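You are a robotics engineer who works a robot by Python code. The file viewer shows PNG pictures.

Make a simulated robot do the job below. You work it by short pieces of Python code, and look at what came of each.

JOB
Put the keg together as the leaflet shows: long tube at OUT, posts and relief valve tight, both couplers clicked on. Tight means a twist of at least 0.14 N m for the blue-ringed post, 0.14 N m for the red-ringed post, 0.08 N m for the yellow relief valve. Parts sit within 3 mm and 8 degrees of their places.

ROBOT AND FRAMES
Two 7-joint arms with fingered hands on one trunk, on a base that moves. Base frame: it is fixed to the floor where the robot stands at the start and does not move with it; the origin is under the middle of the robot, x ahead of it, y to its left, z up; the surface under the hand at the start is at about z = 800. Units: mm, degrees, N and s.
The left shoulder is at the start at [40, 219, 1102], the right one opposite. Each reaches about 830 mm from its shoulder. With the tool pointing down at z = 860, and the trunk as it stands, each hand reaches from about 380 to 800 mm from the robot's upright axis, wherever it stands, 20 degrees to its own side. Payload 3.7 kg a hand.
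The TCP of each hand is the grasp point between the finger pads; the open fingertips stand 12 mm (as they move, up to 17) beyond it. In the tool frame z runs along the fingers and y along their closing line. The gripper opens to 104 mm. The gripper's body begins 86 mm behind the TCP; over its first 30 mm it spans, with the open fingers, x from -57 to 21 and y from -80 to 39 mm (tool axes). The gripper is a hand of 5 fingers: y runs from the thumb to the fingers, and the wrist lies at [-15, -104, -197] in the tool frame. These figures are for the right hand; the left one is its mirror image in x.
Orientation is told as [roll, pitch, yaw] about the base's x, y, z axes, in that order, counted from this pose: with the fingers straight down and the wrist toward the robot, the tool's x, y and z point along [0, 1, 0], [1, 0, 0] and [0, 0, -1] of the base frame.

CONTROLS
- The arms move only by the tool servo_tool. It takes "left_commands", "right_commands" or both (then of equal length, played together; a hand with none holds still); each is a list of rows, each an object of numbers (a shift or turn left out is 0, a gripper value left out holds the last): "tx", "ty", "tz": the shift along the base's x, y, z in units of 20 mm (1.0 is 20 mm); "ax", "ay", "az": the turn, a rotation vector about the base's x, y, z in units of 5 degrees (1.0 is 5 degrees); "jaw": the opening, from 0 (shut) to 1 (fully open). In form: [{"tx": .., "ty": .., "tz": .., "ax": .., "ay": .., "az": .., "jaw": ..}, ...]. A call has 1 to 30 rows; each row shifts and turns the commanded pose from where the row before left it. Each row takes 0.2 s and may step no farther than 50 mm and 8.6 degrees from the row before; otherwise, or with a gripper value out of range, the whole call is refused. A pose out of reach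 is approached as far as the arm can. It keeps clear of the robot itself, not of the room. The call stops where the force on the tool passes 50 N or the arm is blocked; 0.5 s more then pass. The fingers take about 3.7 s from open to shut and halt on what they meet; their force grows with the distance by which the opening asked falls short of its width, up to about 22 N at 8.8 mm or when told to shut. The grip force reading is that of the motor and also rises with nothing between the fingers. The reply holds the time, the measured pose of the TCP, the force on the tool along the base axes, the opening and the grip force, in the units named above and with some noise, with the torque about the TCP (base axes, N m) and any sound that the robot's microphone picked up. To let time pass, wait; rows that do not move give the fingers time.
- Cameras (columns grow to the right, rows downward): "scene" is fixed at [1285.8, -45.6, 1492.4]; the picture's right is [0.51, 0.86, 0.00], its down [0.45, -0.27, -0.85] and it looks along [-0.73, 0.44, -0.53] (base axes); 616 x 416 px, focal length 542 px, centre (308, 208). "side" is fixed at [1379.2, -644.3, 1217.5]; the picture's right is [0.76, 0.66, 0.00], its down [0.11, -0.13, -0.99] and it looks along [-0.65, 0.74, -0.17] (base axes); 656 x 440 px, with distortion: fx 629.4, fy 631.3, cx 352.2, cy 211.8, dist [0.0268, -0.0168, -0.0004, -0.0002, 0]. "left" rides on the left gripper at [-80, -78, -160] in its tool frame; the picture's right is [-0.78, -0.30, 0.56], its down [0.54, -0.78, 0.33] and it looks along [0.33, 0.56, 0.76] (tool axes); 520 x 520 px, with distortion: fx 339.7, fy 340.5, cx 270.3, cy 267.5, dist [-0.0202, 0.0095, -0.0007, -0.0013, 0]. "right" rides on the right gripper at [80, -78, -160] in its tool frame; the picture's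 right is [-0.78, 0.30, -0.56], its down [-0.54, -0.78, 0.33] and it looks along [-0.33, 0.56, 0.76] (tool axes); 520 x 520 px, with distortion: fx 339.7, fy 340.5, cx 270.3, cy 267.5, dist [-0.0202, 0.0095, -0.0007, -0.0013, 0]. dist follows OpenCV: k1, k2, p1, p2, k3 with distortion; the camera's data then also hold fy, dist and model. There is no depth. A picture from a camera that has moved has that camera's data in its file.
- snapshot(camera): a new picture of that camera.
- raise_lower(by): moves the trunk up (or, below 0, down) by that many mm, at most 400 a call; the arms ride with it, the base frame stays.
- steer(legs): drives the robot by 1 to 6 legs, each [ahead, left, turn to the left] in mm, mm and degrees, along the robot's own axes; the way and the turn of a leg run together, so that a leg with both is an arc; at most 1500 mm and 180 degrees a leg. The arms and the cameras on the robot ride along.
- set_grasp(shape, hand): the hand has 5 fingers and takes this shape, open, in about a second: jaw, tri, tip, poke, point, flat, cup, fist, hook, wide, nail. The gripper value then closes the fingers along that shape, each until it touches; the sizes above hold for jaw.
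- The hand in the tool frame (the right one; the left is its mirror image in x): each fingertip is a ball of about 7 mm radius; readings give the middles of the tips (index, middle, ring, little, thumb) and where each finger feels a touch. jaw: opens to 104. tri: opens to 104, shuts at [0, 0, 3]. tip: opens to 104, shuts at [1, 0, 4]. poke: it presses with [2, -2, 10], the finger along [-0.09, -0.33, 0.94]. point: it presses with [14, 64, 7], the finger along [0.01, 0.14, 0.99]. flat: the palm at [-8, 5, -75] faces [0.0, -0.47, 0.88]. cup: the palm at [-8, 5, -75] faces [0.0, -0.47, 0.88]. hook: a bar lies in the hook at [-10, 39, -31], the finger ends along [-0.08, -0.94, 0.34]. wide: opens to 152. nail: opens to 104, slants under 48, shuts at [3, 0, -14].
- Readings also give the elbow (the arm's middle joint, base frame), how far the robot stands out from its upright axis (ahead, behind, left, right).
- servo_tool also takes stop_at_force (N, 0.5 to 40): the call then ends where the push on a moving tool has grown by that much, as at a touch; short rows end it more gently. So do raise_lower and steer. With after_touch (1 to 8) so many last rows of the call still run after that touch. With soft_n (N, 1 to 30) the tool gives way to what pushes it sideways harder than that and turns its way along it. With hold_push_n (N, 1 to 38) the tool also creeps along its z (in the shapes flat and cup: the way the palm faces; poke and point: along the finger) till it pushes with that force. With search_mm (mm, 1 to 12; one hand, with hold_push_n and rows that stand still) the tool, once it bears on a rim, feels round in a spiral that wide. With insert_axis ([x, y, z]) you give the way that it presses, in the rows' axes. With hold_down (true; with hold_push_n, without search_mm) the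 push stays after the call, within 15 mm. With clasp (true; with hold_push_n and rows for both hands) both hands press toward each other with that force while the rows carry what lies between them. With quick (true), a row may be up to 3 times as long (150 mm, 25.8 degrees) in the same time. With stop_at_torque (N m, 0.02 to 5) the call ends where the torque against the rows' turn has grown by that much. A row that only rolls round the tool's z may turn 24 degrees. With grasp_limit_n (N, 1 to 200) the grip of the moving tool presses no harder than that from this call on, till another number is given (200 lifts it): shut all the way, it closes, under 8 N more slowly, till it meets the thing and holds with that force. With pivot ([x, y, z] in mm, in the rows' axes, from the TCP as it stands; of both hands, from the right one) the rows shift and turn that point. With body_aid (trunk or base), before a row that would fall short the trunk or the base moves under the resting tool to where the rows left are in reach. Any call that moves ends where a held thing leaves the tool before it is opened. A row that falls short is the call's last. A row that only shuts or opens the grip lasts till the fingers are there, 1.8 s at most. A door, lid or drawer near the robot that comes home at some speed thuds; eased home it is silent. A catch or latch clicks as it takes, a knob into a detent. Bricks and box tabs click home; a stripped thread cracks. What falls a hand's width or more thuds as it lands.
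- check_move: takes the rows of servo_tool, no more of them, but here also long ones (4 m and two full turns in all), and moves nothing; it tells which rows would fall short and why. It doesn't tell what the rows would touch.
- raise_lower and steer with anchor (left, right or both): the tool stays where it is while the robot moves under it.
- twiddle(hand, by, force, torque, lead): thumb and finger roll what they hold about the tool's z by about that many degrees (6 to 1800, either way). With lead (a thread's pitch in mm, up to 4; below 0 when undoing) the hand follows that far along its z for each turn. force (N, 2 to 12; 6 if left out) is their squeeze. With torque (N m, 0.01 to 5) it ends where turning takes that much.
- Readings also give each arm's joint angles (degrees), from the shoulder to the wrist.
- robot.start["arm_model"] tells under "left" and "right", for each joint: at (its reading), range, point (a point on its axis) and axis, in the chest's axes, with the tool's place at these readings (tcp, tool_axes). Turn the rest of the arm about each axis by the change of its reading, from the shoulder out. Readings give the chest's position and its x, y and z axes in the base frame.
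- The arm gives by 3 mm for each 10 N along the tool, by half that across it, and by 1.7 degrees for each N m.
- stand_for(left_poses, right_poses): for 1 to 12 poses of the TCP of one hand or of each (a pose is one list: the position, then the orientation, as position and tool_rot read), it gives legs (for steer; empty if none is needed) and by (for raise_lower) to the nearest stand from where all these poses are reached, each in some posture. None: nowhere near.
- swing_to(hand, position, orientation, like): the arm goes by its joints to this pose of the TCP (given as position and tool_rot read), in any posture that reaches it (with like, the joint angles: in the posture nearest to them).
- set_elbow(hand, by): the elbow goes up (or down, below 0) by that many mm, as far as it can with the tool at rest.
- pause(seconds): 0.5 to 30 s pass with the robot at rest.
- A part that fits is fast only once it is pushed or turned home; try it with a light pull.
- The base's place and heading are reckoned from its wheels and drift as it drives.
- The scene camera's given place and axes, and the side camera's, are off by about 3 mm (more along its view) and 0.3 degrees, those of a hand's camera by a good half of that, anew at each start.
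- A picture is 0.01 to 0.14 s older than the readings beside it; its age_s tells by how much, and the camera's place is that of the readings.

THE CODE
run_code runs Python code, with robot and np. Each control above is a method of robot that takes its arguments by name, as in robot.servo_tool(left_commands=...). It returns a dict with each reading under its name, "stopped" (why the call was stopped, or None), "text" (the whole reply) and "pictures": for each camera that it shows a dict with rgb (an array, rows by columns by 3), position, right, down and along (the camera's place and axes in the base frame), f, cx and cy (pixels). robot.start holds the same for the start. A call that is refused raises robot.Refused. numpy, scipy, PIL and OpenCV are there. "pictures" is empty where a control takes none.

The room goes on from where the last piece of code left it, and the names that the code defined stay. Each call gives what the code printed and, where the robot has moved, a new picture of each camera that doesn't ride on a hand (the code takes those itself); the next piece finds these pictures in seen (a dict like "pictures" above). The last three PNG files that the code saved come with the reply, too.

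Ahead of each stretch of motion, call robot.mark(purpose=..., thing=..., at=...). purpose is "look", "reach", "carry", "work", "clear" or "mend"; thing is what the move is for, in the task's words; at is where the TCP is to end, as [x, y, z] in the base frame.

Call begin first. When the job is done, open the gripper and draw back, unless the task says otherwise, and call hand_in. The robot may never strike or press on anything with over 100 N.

Request:
begin()

```text
The code runs in /workdir/runs/start0.
time_s: 0.0
left_position: [358.5, 338.8, 1150.1]
left_tool_rot: [-0.1, 0.1, 0.1]
left_ft_force: [0.4, 0.3, 0.6]
left_ft_torque: [0.01, -0.01, 0.03]
left_finger_gap: 103.7
left_grasp_force: 0.1
left_shape: jaw
left_fingertips: [[-6.1, 57.9, 2.9], [11.4, 58.8, 4.5], [26.9, 59.9, 0.0], [43.1, 56.5, -19.5], [-0.3, -59.3, 1.3]]
left_joint angles: [12.9, 114.4, 24.9, 117.3, 109.3, -79.0, 35.7]
left_elbow: [28.2, 504.2, 1240.2]
right_position: [518.5, -74.0, 1095.9]
right_tool_rot: [-0.1, 0.1, 0.0]
right_ft_force: [-0.4, -0.8, 0.4]
right_ft_torque: [0.01, 0.0, -0.02]
right_finger_gap: 103.6
right_grasp_force: 0.1
right_shape: jaw
right_fingertips: [[6.3, 58.0, 2.8], [-10.6, 58.3, 3.9], [-28.2, 58.8, 0.4], [-43.7, 56.9, -19.9], [-0.2, -59.0, 2.0]]
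right_joint angles: [104.2, 26.7, -72.4, 95.8, -109.6, 98.5, -115.6]
right_elbow: [323.4, -344.1, 1180.2]
trunk travel left (down, up): [-340.0, 132.0]
robot x, y, heading: [-3.5, 1.0, 0.1]
stands out: [595.0, 380.0, 584.0, 414.0]
chest position: [1.4, 0.8, 1101.4]
chest axes: [[1.0, 0.0, -0.0011], [0.0, 1.0, -0.0012], [0.0011, 0.0012, 1.0]]
at 0 s; pictures: scene, side
```

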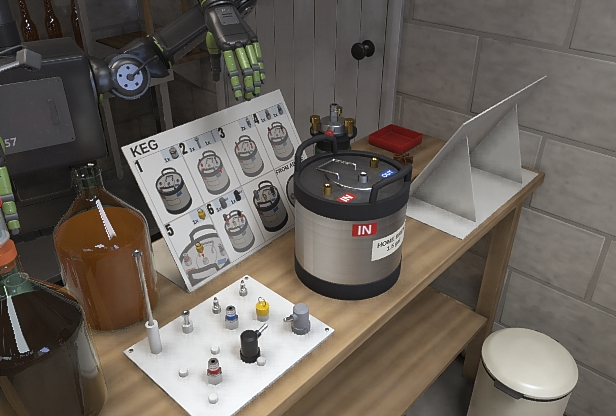

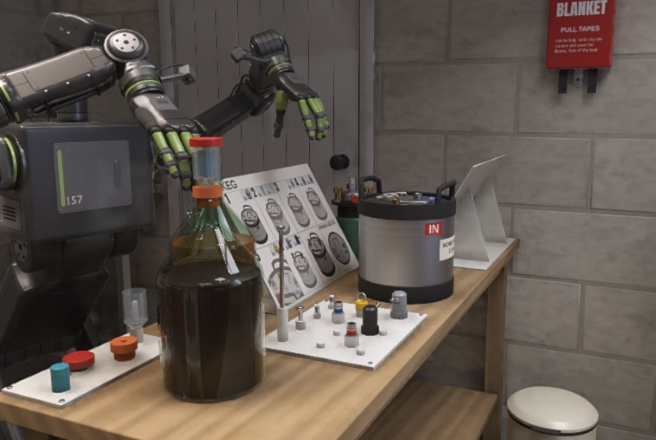

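```python
from PIL import Image
import cv2, json
print(robot.start.keys())
print(robot.start['arm_model'])
P={}
for c in ['scene','side','left','right']:
    r=robot.snapshot(camera=c)
    P[c]=r['pictures'][c]
    print(c,{k:v for k,v in P[c].items() if k!='rgb'})
def crop(p,box,s,name):
    im=Image.fromarray(p['rgb'] if isinstance(p,dict) else p).crop(box)
    im=im.resize((int(im.width*s),int(im.height*s)),Image.LANCZOS); im.save(name)
crop(P['scene'],(110,80,320,300),5,'a.png')
crop(P['left'],(0,0,520,520),2,'b.png')
crop(P['right'],(0,0,520,520),2,'c.png')
```

```text
dict_keys(['stopped', 'text', 'time_s', 'left_position', 'left_tool_rot', 'left_ft_force', 'left_ft_torque', 'left_finger_gap', 'left_grasp_force', 'left_shape', 'left_fingertips', 'left_joint angles', 'left_elbow', 'right_position', 'right_tool_rot', 'right_ft_force', 'right_ft_torque', 'right_finger_gap', 'right_grasp_force', 'right_shape', 'right_fingertips', 'right_joint angles', 'right_elbow', 'trunk travel left (down, up)', 'robot x, y, heading', 'stands out', 'chest position', 'chest axes', 'pictures', 'arm_model'])
{'left': {'at': [12.85, 114.36, 24.92, 117.31, 109.31, -78.99, 35.73], 'range': [[-66.0, 170.0], [-23.0, 147.0], [-147.0, 147.0], [2.0, 144.0], [-164.0, 164.0], [-115.0, 115.0], [-172.0, 172.0]], 'point': [[38.8, 149.3, 0.8], [38.8, 217.8, 0.9], [30.0, 304.4, 39.3], [25.5, 503.1, 140.3], [101.6, 464.0, 183.4], [251.2, 349.9, 248.6], [284.4, 350.0, 204.7]], 'axis': [[0.0, -1.0, -0.0012], [0.9747, -0.0003, 0.2235], [0.0922, -0.9105, -0.4031], [0.5954, 0.3749, -0.7106], [-0.7515, 0.5728, -0.3274], [-0.4652, -0.8119, -0.3528], [-0.6028, -0.0013, 0.7979]], 'slides': [False, False, False, False, False, False, False], 'tcp': [355.9, 335.2, 51.5], 'tool_axes': [[-0.0009, 1.0, 0.001], [1.0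, 0.0009, 0.0012], [0.0012, 0.001, -1.0]]}, 'right': {'at': [104.16, 26.72, -72.36, 95.78, -109.64, 98.45, -115.56], 'range': [[-66.0, 170.0], [-23.0, 147.0], [-147.0, 147.0], [2.0, 144.0], [-164.0, 164.0], [-115.0, 115.0], [-172.0, 172.0]], 'point': [[38.8, -152.0, 0.4], [38.8, -220.5, 0.4], [121.2, -263.3, 21.2], [320.2, -346.2, 77.8], [361.8, -269.9, 118.2], [411.9, -92.4, 193.1], [445.0, -92.3, 149.1]], 'axis': [[0.0, -1.0, -0.0012], [0.2457, 0.0012, -0.9693], [0.8658, -0.45, 0.2189], [-0.3663, -0.2718, 0.8899], [0.252, 0.8917, 0.376], [-0.7205, 0.4323, -0.5422], [0.6019, 0.0018, -0.7985]], 'slides': [False, False, False, False, False, False, False], 'tcp': [516.4, -77.0, -4.1], 'tool_axes': [[-0.0003, 1.0, 0.002], [1.0, 0.0003, 0.0002], [0.0002, 0.002, -1.0]]}}
scene {'position': array([1285.8,  -45.6, 1492.4]), 'right': array([0.5144, 0.8576, 0.    ]), 'down': array([ 0.4519, -0.271 , -0.8499]), 'along': array([-0.7289,  0.4372, -0.5269]), 'f': 541.6, 'cx': 308.0, 'cy': 208.0, 'age_s': 0.02}
side {'position': array([1379.2, -644.3, 1217.5]), 'right': array([0.755 , 0.6558, 0.    ]), 'down': array([ 0.1094, -0.126 , -0.986 ]), 'along': array([-0.6466,  0.7444, -0.1669]), 'f': 629.4, 'cx': 352.2, 'cy': 211.8, 'fy': 631.3, 'dist': array([ 0.0268, -0.0168, -0.0004, -0.0002,  0.    ]), 'model': 'radial', 'age_s': 0.039}
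left {'position': array([ 281. ,  258.1, 1312.7]), 'right': array([-0.2958, -0.7777, -0.5546]), 'down': array([-0.7788,  0.5325, -0.3315]), 'along': array([ 0.5532,  0.3338, -0.7633]), 'f': 339.7, 'cx': 270.3, 'cy': 267.5, 'fy': 340.5, 'dist': array([-0.0202,  0.0095, -0.0007, -0.0013,  0.    ]), 'model': 'radial', 'age_s': 0.051}
right {'position': array([ 442. ,    7.2, 1256.3]), 'right': array([ 0.2975, -0.7754,  0.557 ]), 'down': array([-0.778 , -0.535 , -0.3292]), 'along': array([ 0.5532, -0.3354, -0.7625]), 'f': 339.7, 'cx': 270.3, 'cy': 267.5, 'fy': 340.5, 'dist': array([-0.0202,  0.0095, -0.0007, -0.0013,  0.    ]), 'model': 'radial', 'age_s': 0.047}
at 0 s; pictures: a.png, b.png, c.png
```

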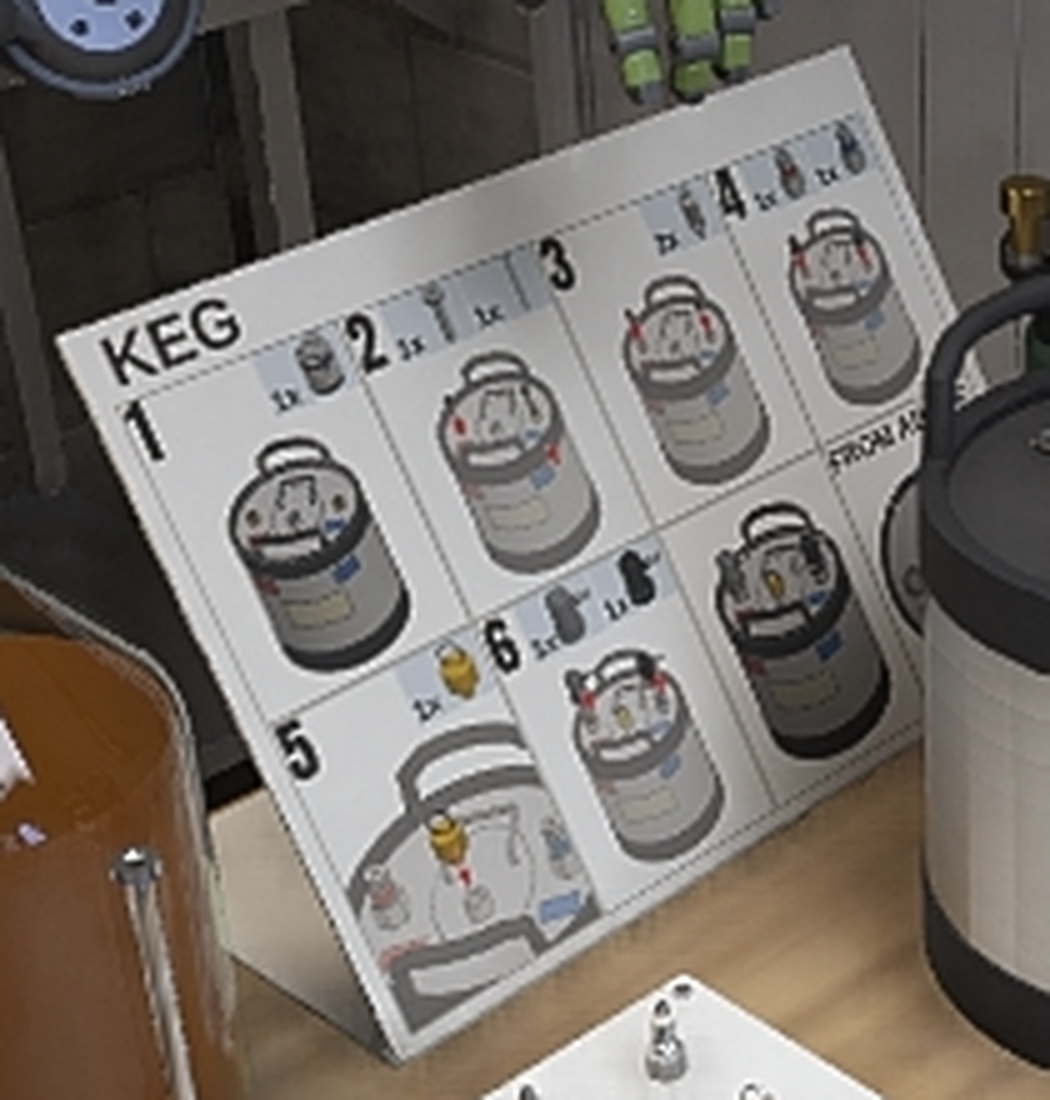

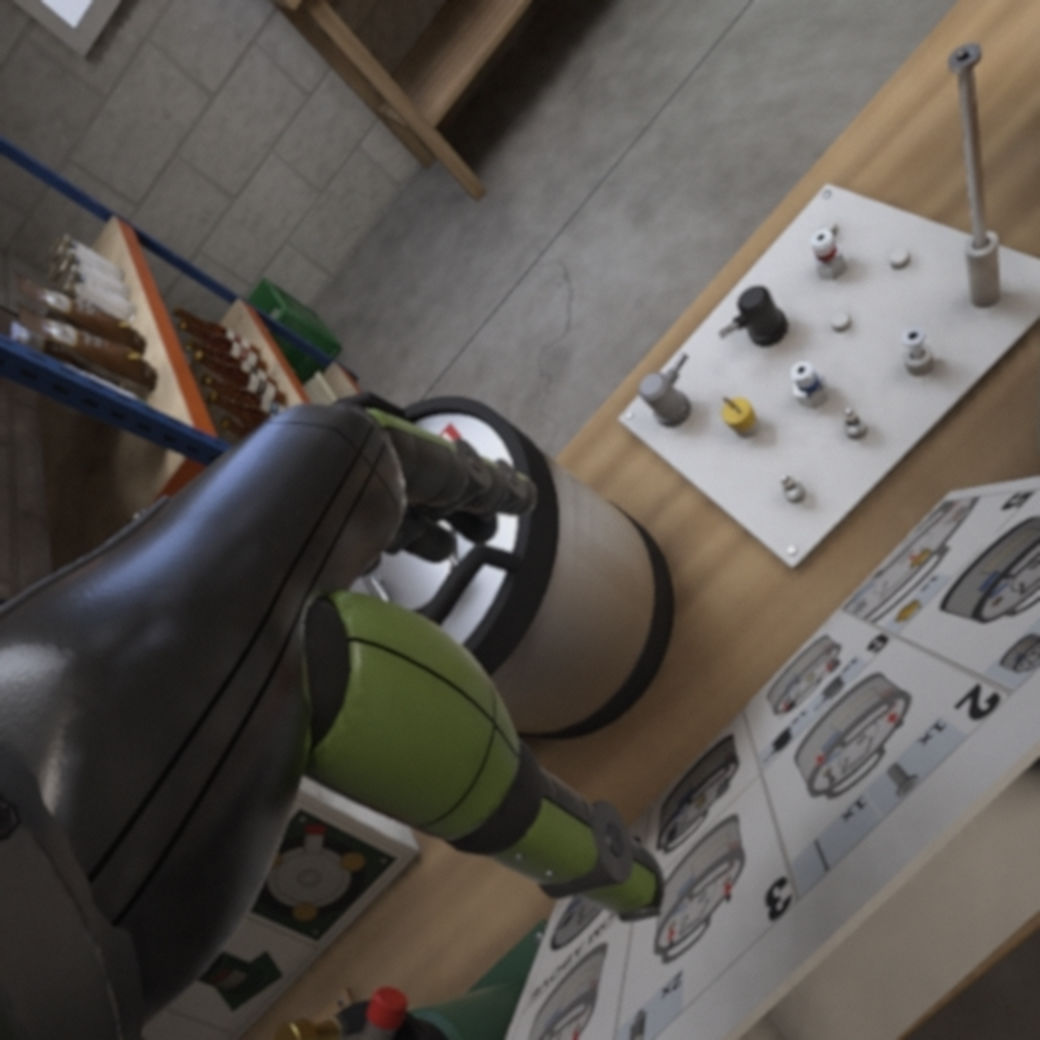

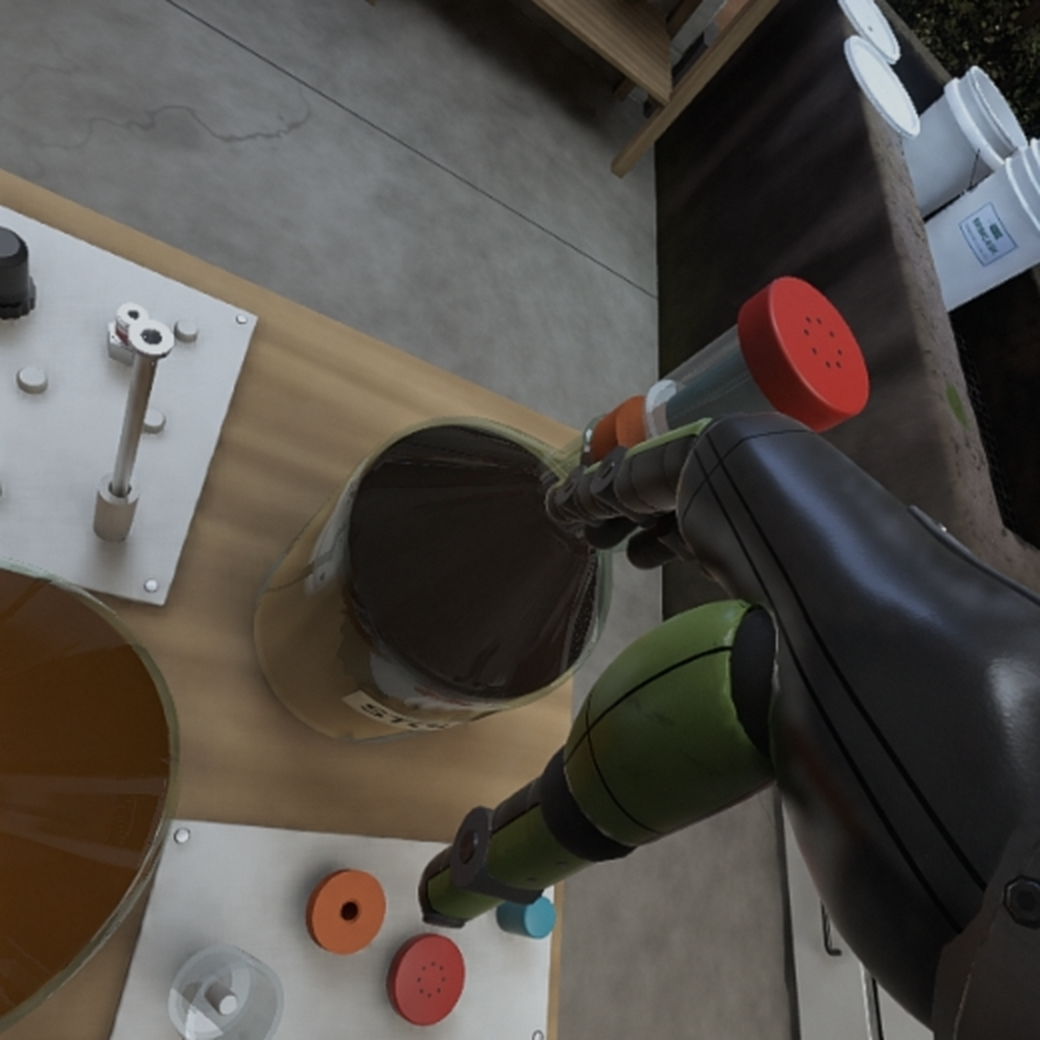

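```python
def snap(c,n=1):
    acc=None
    for i in range(n):
        p=robot.snapshot(camera=c)['pictures'][c]
        acc=p['rgb'].astype(float) if acc is None else acc+p['rgb']
    p=dict(p); p['rgb']=np.clip(acc/n+.5,0,255).astype(np.uint8); return p
for c in P: P[c]=snap(c,6)
P0=dict(P)
crop(P['scene'],(115,240,345,416),5,'a.png')
crop(P['scene'],(280,120,430,250),8,'b.png')
crop(P['side'],(255,160,475,380),5,'c.png')
```

```text
at 0 s; pictures: a.png, b.png, c.png
```

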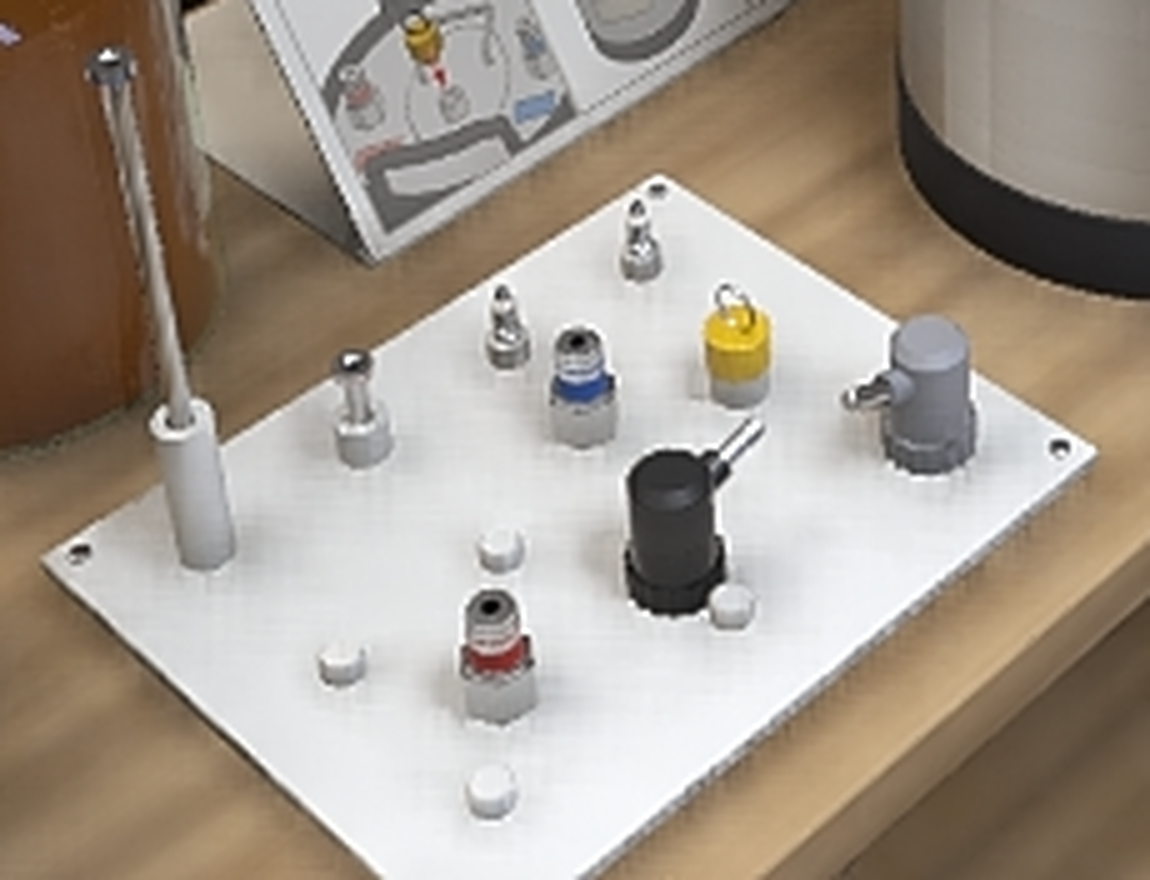

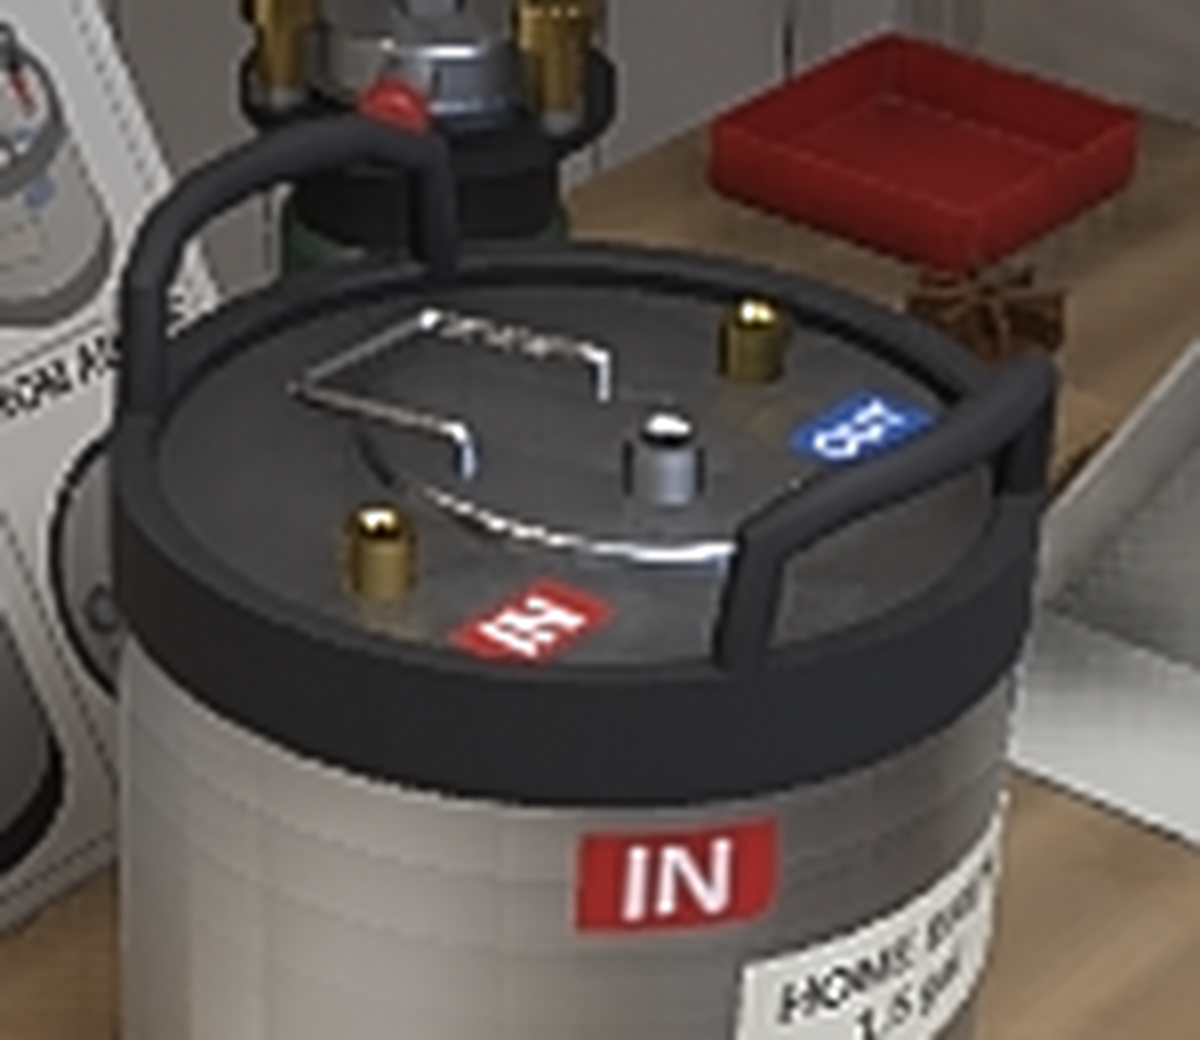

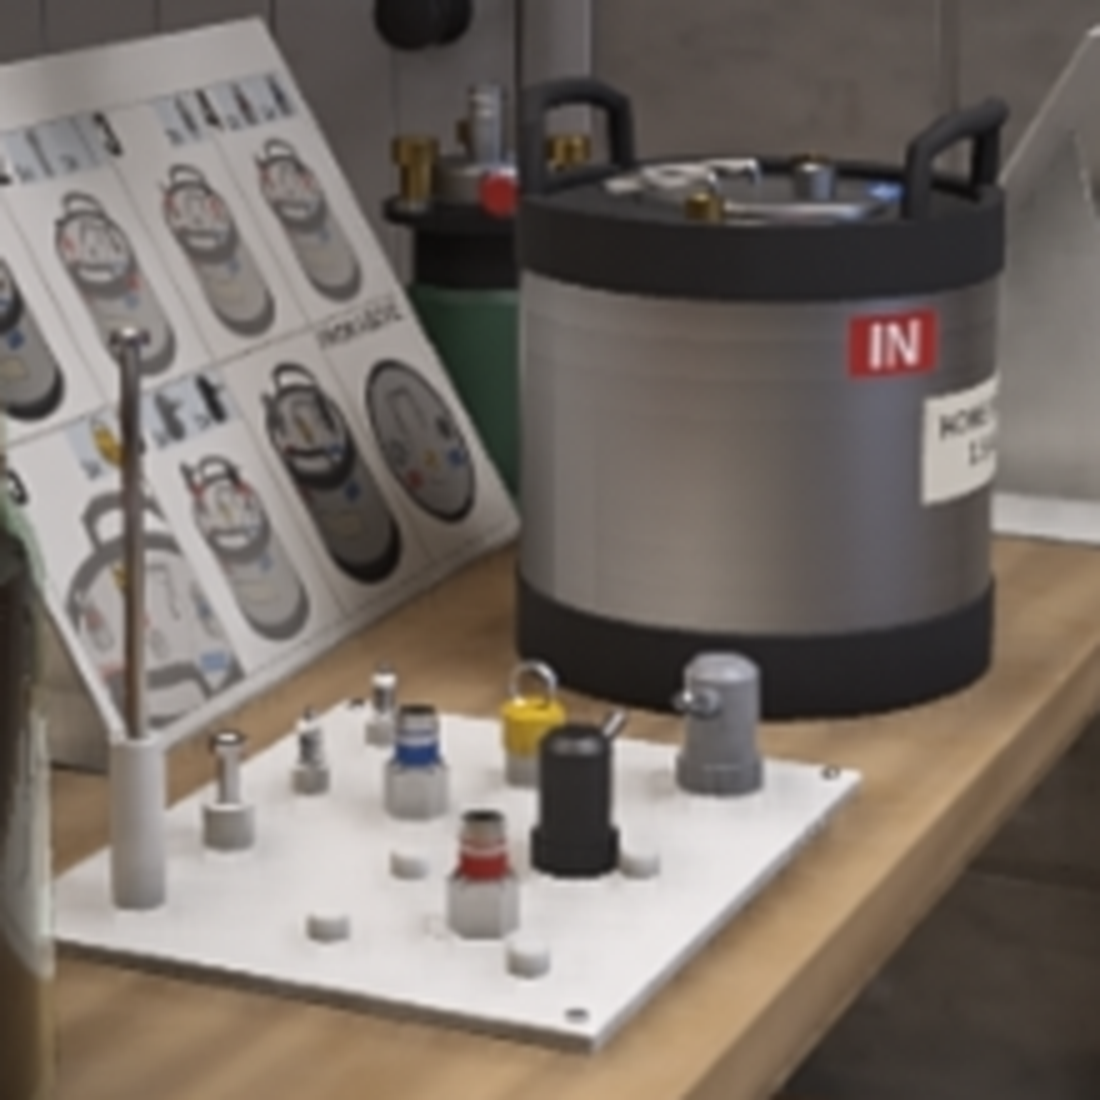

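```python
from scipy.spatial.transform import Rotation as Rot
def Kof(p): return np.array([[p['f'],0,p['cx']],[0,p.get('fy',p['f']),p['cy']],[0,0,1.]])
def Dof(p): return np.array(p.get('dist',np.zeros(5)),float)
def Rof(p): return np.array([p['right'],p['down'],p['along']]).T
def ray(p,uv):
    x=cv2.undistortPoints(np.array([[uv]],float),Kof(p),Dof(p))[0,0]
    d=Rof(p)@np.array([x[0],x[1],1]); return np.array(p['position'],float),d/np.linalg.norm(d)
def proj(p,X):
    X=np.atleast_2d(np.array(X,float)); c=(X-p['position'])@Rof(p)
    return cv2.projectPoints(c,np.zeros(3),np.zeros(3),Kof(p),Dof(p))[0][:,0]
def tri(obs):
    A=np.zeros((3,3));b=np.zeros(3)
    for p,uv in obs:
        o,d=ray(p,uv);M=np.eye(3)-np.outer(d,d);A+=M;b+=M@o
    X=np.linalg.solve(A,b)
    return X,[np.round(proj(p,X)[0]-uv,1) for p,uv in obs]
def onz(p,uv,z):
    o,d=ray(p,uv); return o+d*(z-o[2])/d[2]
np.set_printoptions(precision=2,suppress=True,linewidth=150)
sc=lambda x,y:(115+x/5,240+y/5)
sk=lambda x,y:(280+x/8,120+y/8)
sd=lambda x,y:(255+x/5,160+y/5)
h=lambda x,y:(x/2,y/2)
S,D,L,R_=P['scene'],P['side'],P['left'],P['right']
O={'long':[(S,sc(111,64)),(D,sd(128,335)),(L,h(965,57)),(R_,h(151,337))],
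'short':[(S,sc(352,360)),(D,sd(227,738)),(L,h(913,337))],
'pop1':[(S,sc(502,288)),(D,sd(308,708)),(L,h(849,411))],
'pop2':[(S,sc(639,202)),(D,sd(384,665)),(L,h(785,479))],
'blue':[(S,sc(578,341)),(D,sd(417,709)),(L,h(803,371))],
'red':[(S,sc(490,606)),(D,sd(483,815)),(L,h(822,238)),(R_,h(132,315))],
'yel':[(S,sc(737,322)),(D,sd(533,704)),(L,h(736,409))],
'black':[(S,sc(668,472)),(D,sd(574,733)),(L,h(755,299))],
'grey':[(S,sc(931,340)),(D,sd(722,661)),(L,h(653,386))],
'IN':[(S,sk(378,522)),(D,sd(704,196))],
'OUT':[(S,sk(755,313)),(D,sd(812,158))],
'PRV':[(S,sk(666,430)),(D,sd(815,168))],
'trayc1':[(S,sc(1097,452)),(D,sd(862,772)),(L,h(619,416))],
'trayscrew':[(S,sc(1059,446)),(D,sd(830,772)),(L,h(629,414))],
'trayscrew2':[(S,sc(657,189)),(D,sd(355,703)),(L,h(792,550))],
'leafTR':[(S,(110+848/5,80+45/5)),(D,sd(259,17))],
}
for k,o in O.items(): print(k,*tri(o))
for uv in [(110+400/5,80+1062/5)]: print(onz(S,uv,800))
print(onz(D,sd(520,530),800))
crop(P['left'],(290,10,520,300),4,'a.png')
```

```text
long [ 594.85   72.99 1010.9 ] [array([ 1. , -1.4]), array([0.3, 1. ]), array([ 1.9, -0.3]), array([ 2. , -0.6])]
short [575.96 135.42 848.27] [array([ 1.1, -1.2]), array([0.2, 1. ]), array([ 1.5, -1.1])]
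pop1 [557.97 197.22 840.54] [array([ 0.8, -1.6]), array([0.4, 1.2]), array([ 1.4, -0.9])]
pop2 [538.86 260.66 839.79] [array([ 0.8, -1.3]), array([0.2, 0.9]), array([ 1.2, -0.7])]
blue [605.84 206.32 847.89] [array([ 0.8, -1.5]), array([0.1, 1.2]), array([ 0.8, -0.9])]
red [702.06 133.72 847.7 ] [array([ 0.9, -2. ]), array([0. , 1.5]), array([ 1.2, -0.2]), array([ 0.9, -1.2])]
yel [617.15 262.05 839.42] [array([ 0.7, -1.4]), array([0.3, 0.9]), array([ 1. , -0.7])]
black [686.49 202.31 856.4 ] [array([ 0.5, -1.8]), array([0.2, 1.5]), array([ 0.5, -0.9])]
grey [675.05 307.81 856.42] [array([ 0.4, -2.2]), array([0.5, 1.6]), array([ 0.7, -0.8])]
IN [ 582.52  415.31 1020.04] [array([-0.4, -0.5]), array([0.4, 0.3])]
OUT [ 542.72  550.11 1019.29] [array([-0.1, -0.1]), array([0.1, 0.1])]
PRV [ 586.88  490.57 1024.46] [array([-0.4, -0.4]), array([0.4, 0.3])]
trayc1 [710.01 354.84 808.47] [array([ 0.4, -1.9]), array([0.7, 1.1]), array([ 1. , -0.5])]
trayscrew [702.4  344.35 810.09] [array([ 0.7, -1.8]), array([0.9, 0.7]), array([ 1.5, -0.4])]
trayscrew2 [500.17 284.75 809.69] [array([ 0.8, -1.6]), array([0.4, 1. ]), array([ 1.6, -0.8])]
leafTR [ 210.18  521.67 1065.86] [array([-0.4, -0.5]), array([0.4, 0.4])]
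[476.62 172.96 800.  ]
[335.14 585.02 800.  ]
at 0 s; pictures: a.png
```

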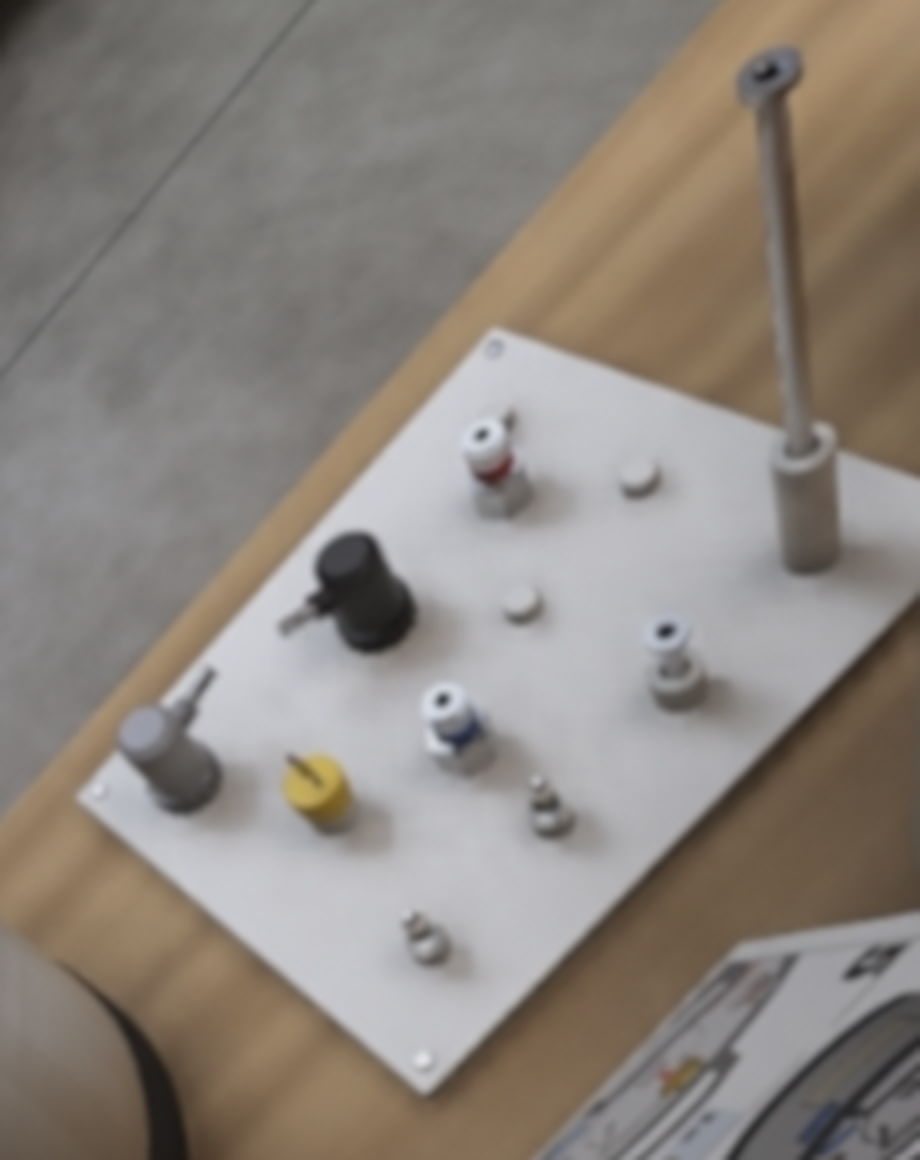

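```python
BL=np.array([476.6,173,802]);BR=np.array([352,566,805]);TR=np.array([210.2,521.7,1065.9])
TL=BL+TR-BR
print(TL,proj(S,[TL,TR,BR,BL]),proj(D,[TL,TR,BR,BL]))
W,H=1500,1080
for nm,p in [('a',S),('b',D),('c',L)]:
    u,v=np.meshgrid(np.linspace(0,1,W),np.linspace(0,1,H))
    X=TL+u[...,None]*(TR-TL)+v[...,None]*(BL-TL)
    uv=proj(p,X.reshape(-1,3)).reshape(H,W,2).astype(np.float32)-0.5
    Image.fromarray(cv2.remap(p['rgb'],uv[...,0],uv[...,1],cv2.INTER_LANCZOS4)).save(nm+'.png')
```

```text
[ 334.8  128.7 1062.9] [[123.21 147.1 ]
 [279.22  88.49]
 [326.25 206.55]
 [189.9  291.55]] [[213.15 182.46]
 [307.17 163.8 ]
 [359.2  266.61]
 [279.53 315.97]]
at 0 s; pictures: a.png, b.png, c.png
```

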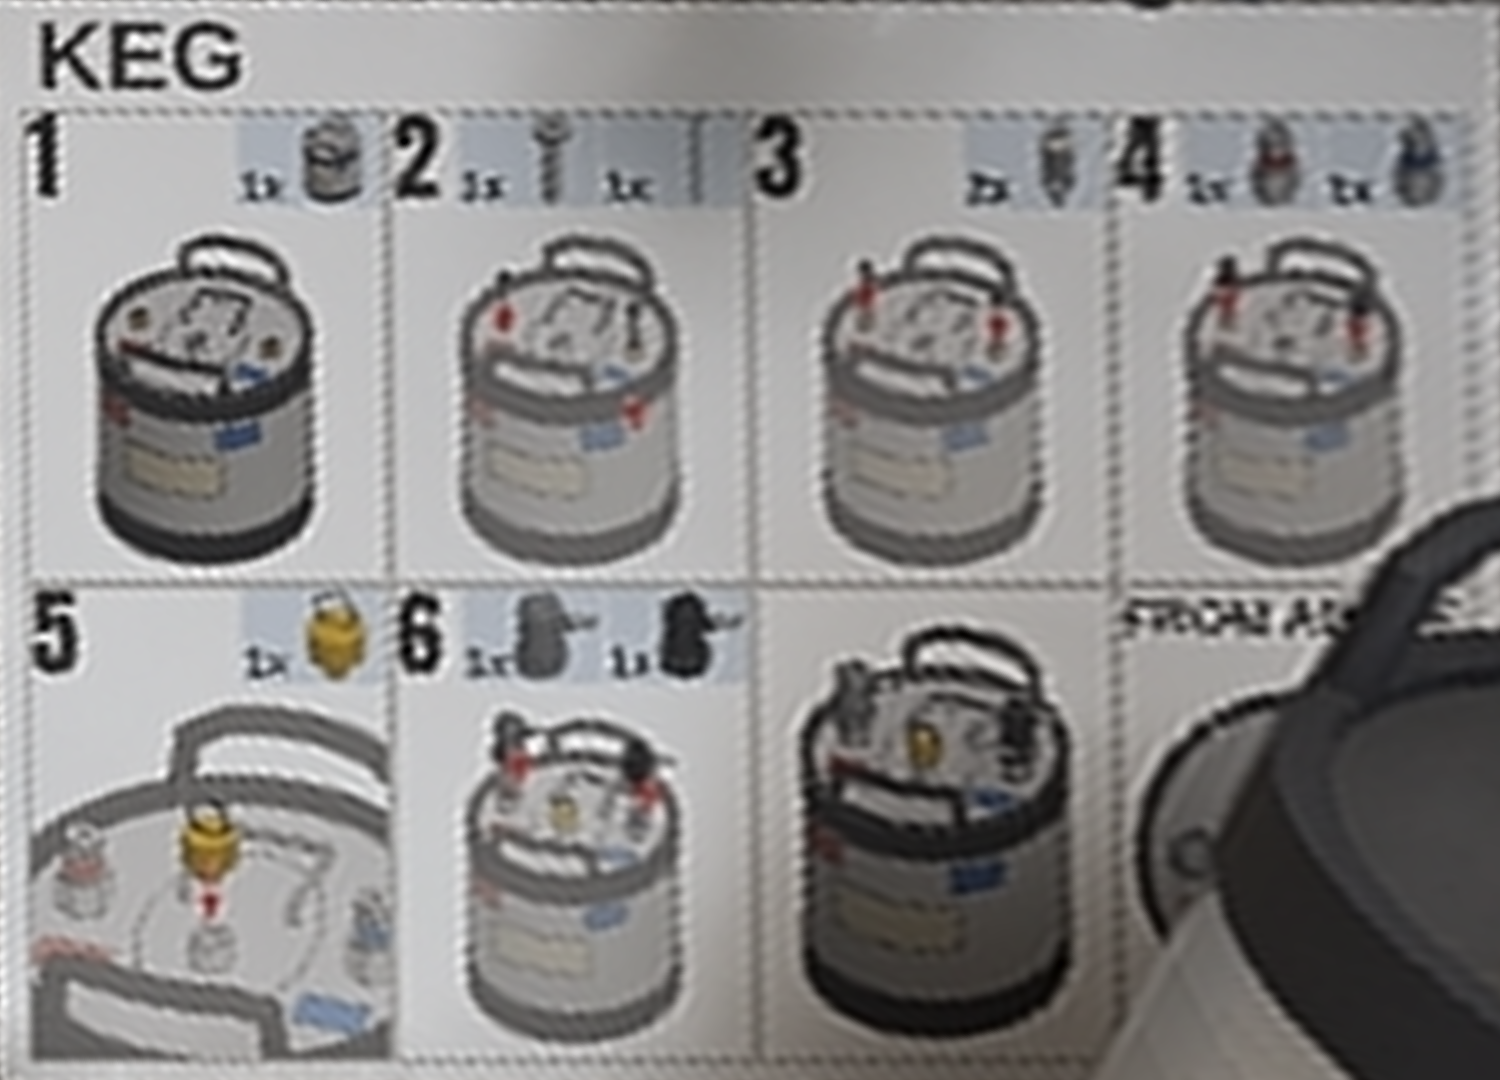

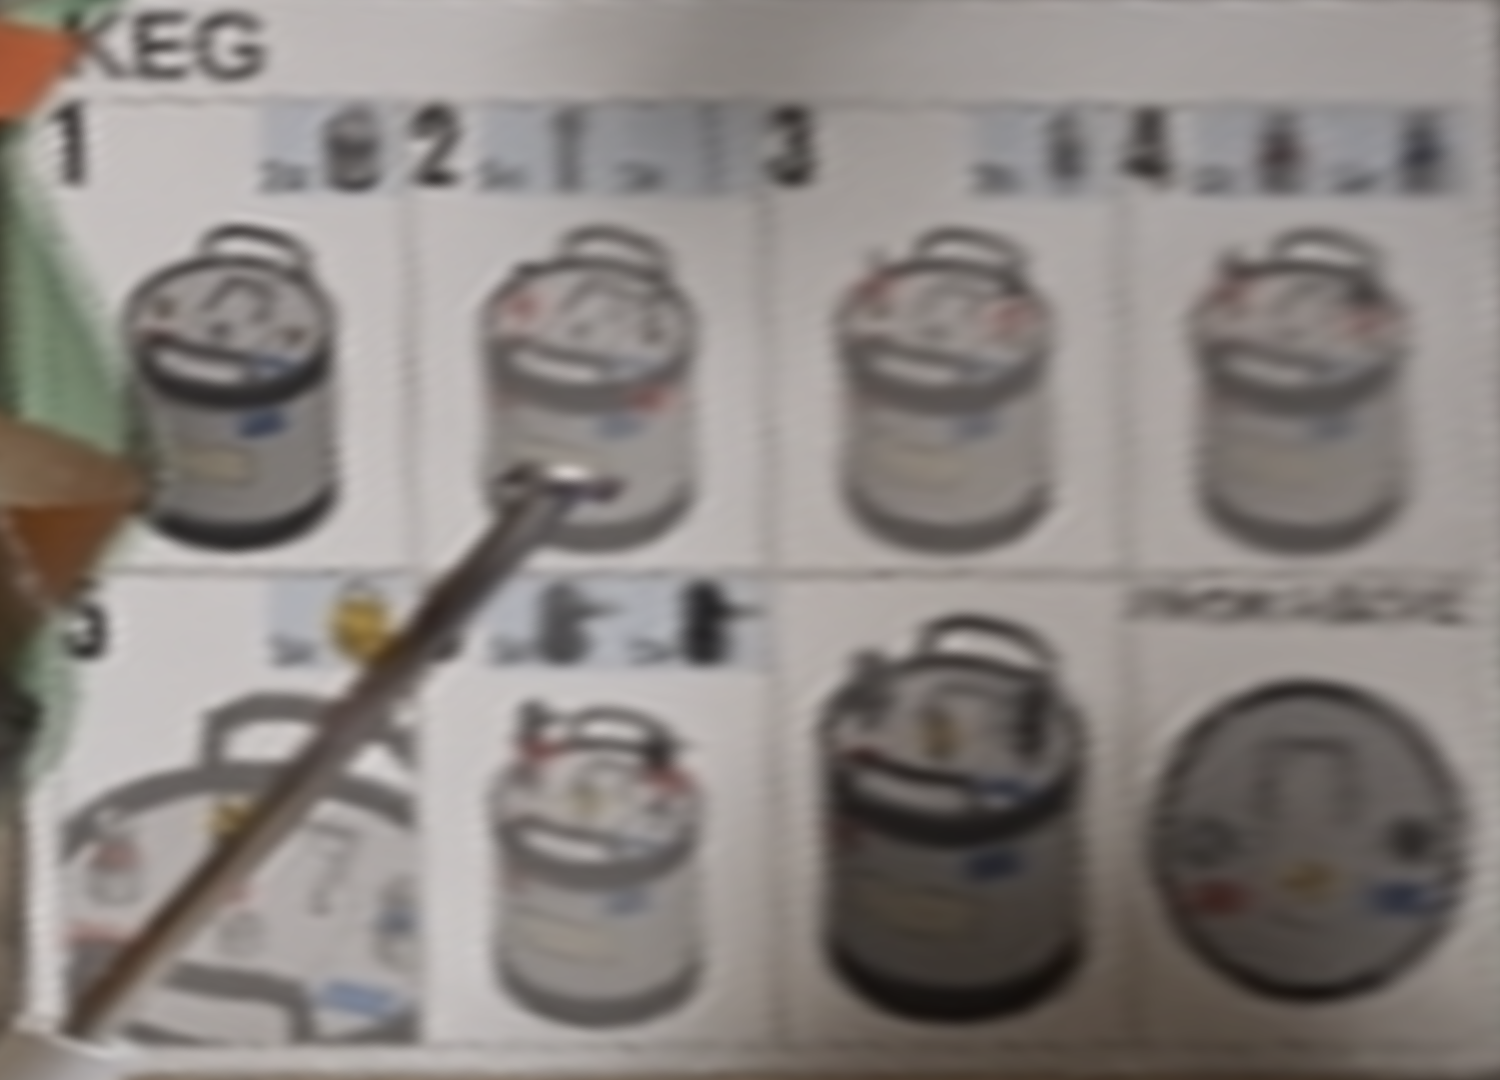

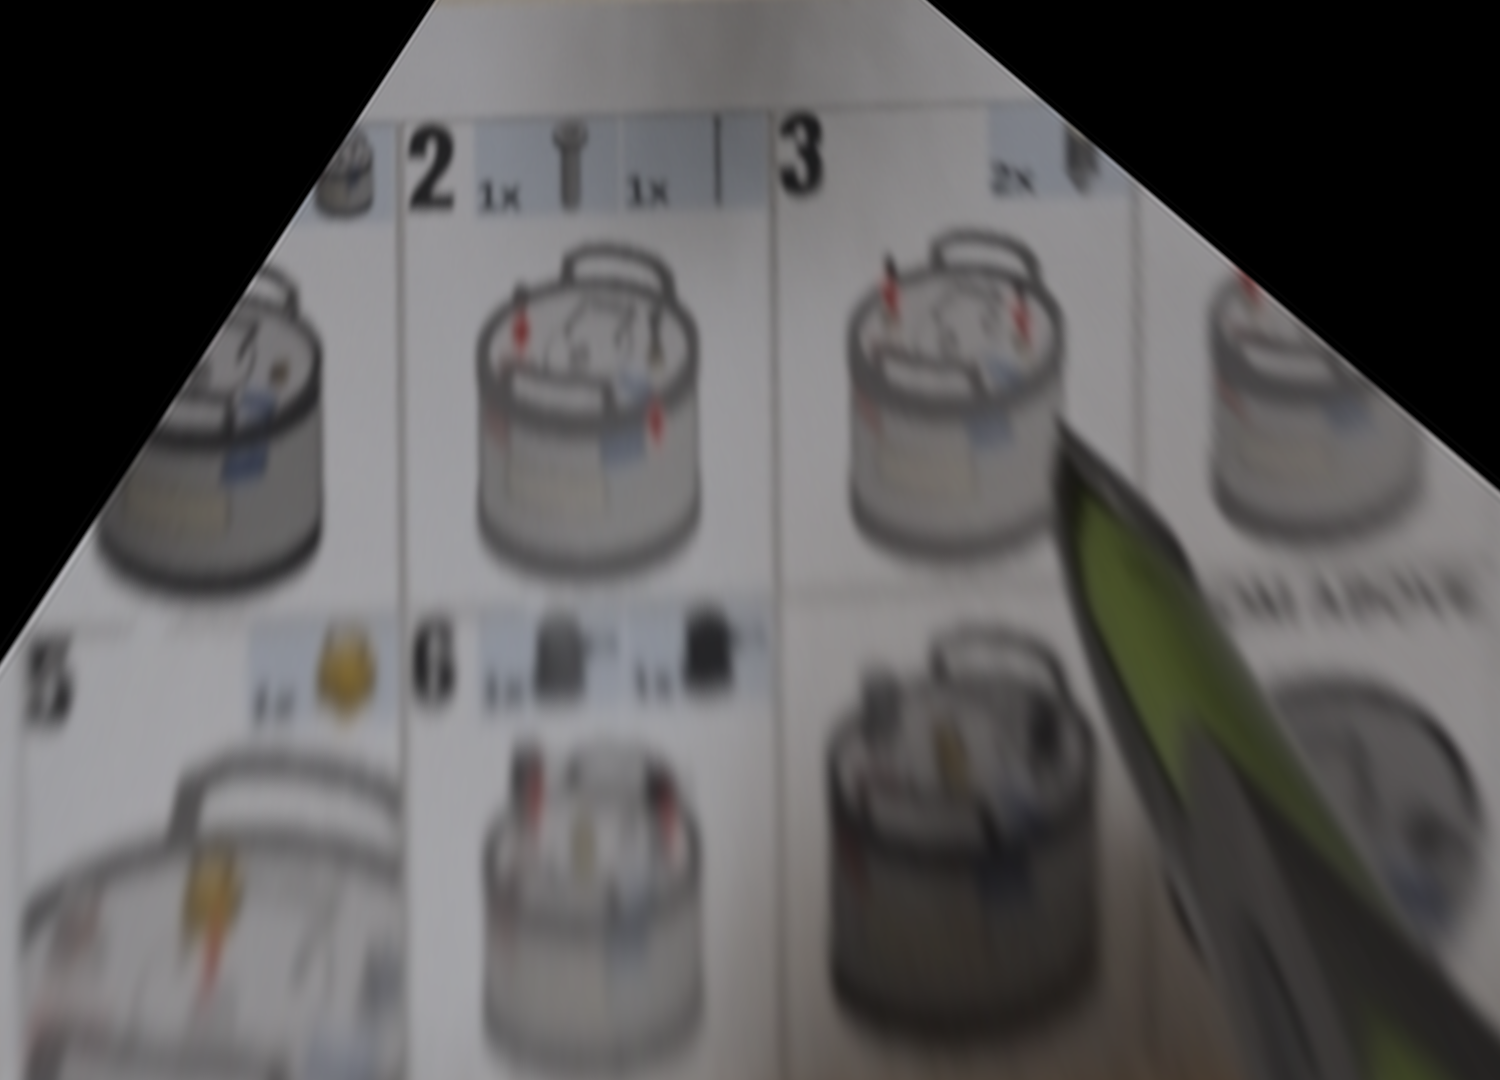

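```python
crop(S,(0,130,200,416),4,'a.png'); crop(D,(140,120,300,420),4,'b.png')
AM=robot.start['arm_model']['left']
def fk(q,chest_p,chest_R=np.eye(3),am=AM):
    R=np.eye(3);t=np.zeros(3);pts=[]
    for i in range(7):
        p=np.array(am['point'][i]);a=np.array(am['axis'][i]);a=a/np.linalg.norm(a)
        pts.append(R@p+t)
        Ri=Rot.from_rotvec(a*np.radians(q[i]-am['at'][i])).as_matrix()
        t=R@(p-Ri@p)+t;R=R@Ri
    pts.append(R@np.array(am['tcp'])+t)
    return np.array(pts)@chest_R.T+chest_p, chest_R@R@np.array(am['tool_axes']).T
print(fk(robot.start['left_joint angles'],robot.start['chest position']))
print('handle near',tri([(S,sk(345,120)),(D,sd(590,80))]))
print('handle far',tri([(S,sk(1035,355)),(D,sd(995,100))]),tri([(S,sk(755,520)),(D,sd(915,145))]))
print('airlock',tri([(D,(206,139)),(R_,h(818,345))]))
print('amber',onz(S,(87,168),1090),onz(S,(87,168),1070))
cur=np.array(robot.start['left_position'])
def chk(pts,start=None):
    c=cur.copy() if start is None else np.array(start,float);y=0;rows=[]
    for p in pts:
        d=(np.array(p[:3])-c)/20;rows.append(dict(tx=d[0],ty=d[1],tz=d[2],az=(p[3]-y)/5));c=np.array(p[:3],float);y=p[3]
    return robot.check_move(left_commands=rows)['text']
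print(chk([(520,250,1100,0),(576,135,900,0),(576,135,838,0),(576,200,1100,0),(582,415,1100,0),(582,415,1030,0),(595,73,1100,0),(595,73,1000,0),(595,73,1100,0),(580,300,1260,0),(543,550,1260,0),(543,550,1030,0),(600,300,1100,0),(702,134,830,0),(675,308,840,0)]))
```

```text
(array([[  40.2 ,  150.1 , 1102.2 ],
       [  40.2 ,  218.6 , 1102.3 ],
       [  31.35,  305.17, 1140.75],
       [  26.74,  503.81, 1241.88],
       [ 102.83,  464.71, 1285.  ],
       [ 252.44,  350.64, 1350.23],
       [ 285.66,  350.79, 1306.35],
       [ 357.25,  336.17, 1153.18]]), array([[-0.,  1.,  0.],
       [ 1.,  0.,  0.],
       [ 0.,  0., -1.]]))
handle near (array([ 465.31,  481.06, 1056.01]), [array([0., 0.]), array([-0., -0.])])
handle far (array([ 642.9 ,  548.15, 1053.48]), [array([-0.6, -0.6]), array([0.6, 0.4])]) (array([ 658.22,  460.78, 1043.87]), [array([-0.4, -0.5]), array([0.4, 0.3])])
airlock (array([ 619.74,  -92.46, 1168.74]), [array([-0.4,  0.1]), array([-0.2, -0.9])])
amber [ 442.93   47.4  1090.  ] [ 401.03   52.03 1070.  ]
left hand would fall short: row 2, 3, 4, 7, 8, 9, 10, 11, 14, 15 (row 2: joint 1, 2 at its end (1 is at the shoulder); short by 17.0 mm and 0.0 degrees; another posture of the arm reaches the last pose; with body_aid the robot looks for a place from which the rows are in reach)
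left fingertips at the last pose, as now bent (base frame): [[732.0, 300.0, 839.0], [733.0, 317.0, 838.0], [734.0, 334.0, 842.0], [731.0, 349.0, 861.0], [615.0, 306.0, 840.0]]
at 0 s; pictures: scene, side, a.png, b.png
```

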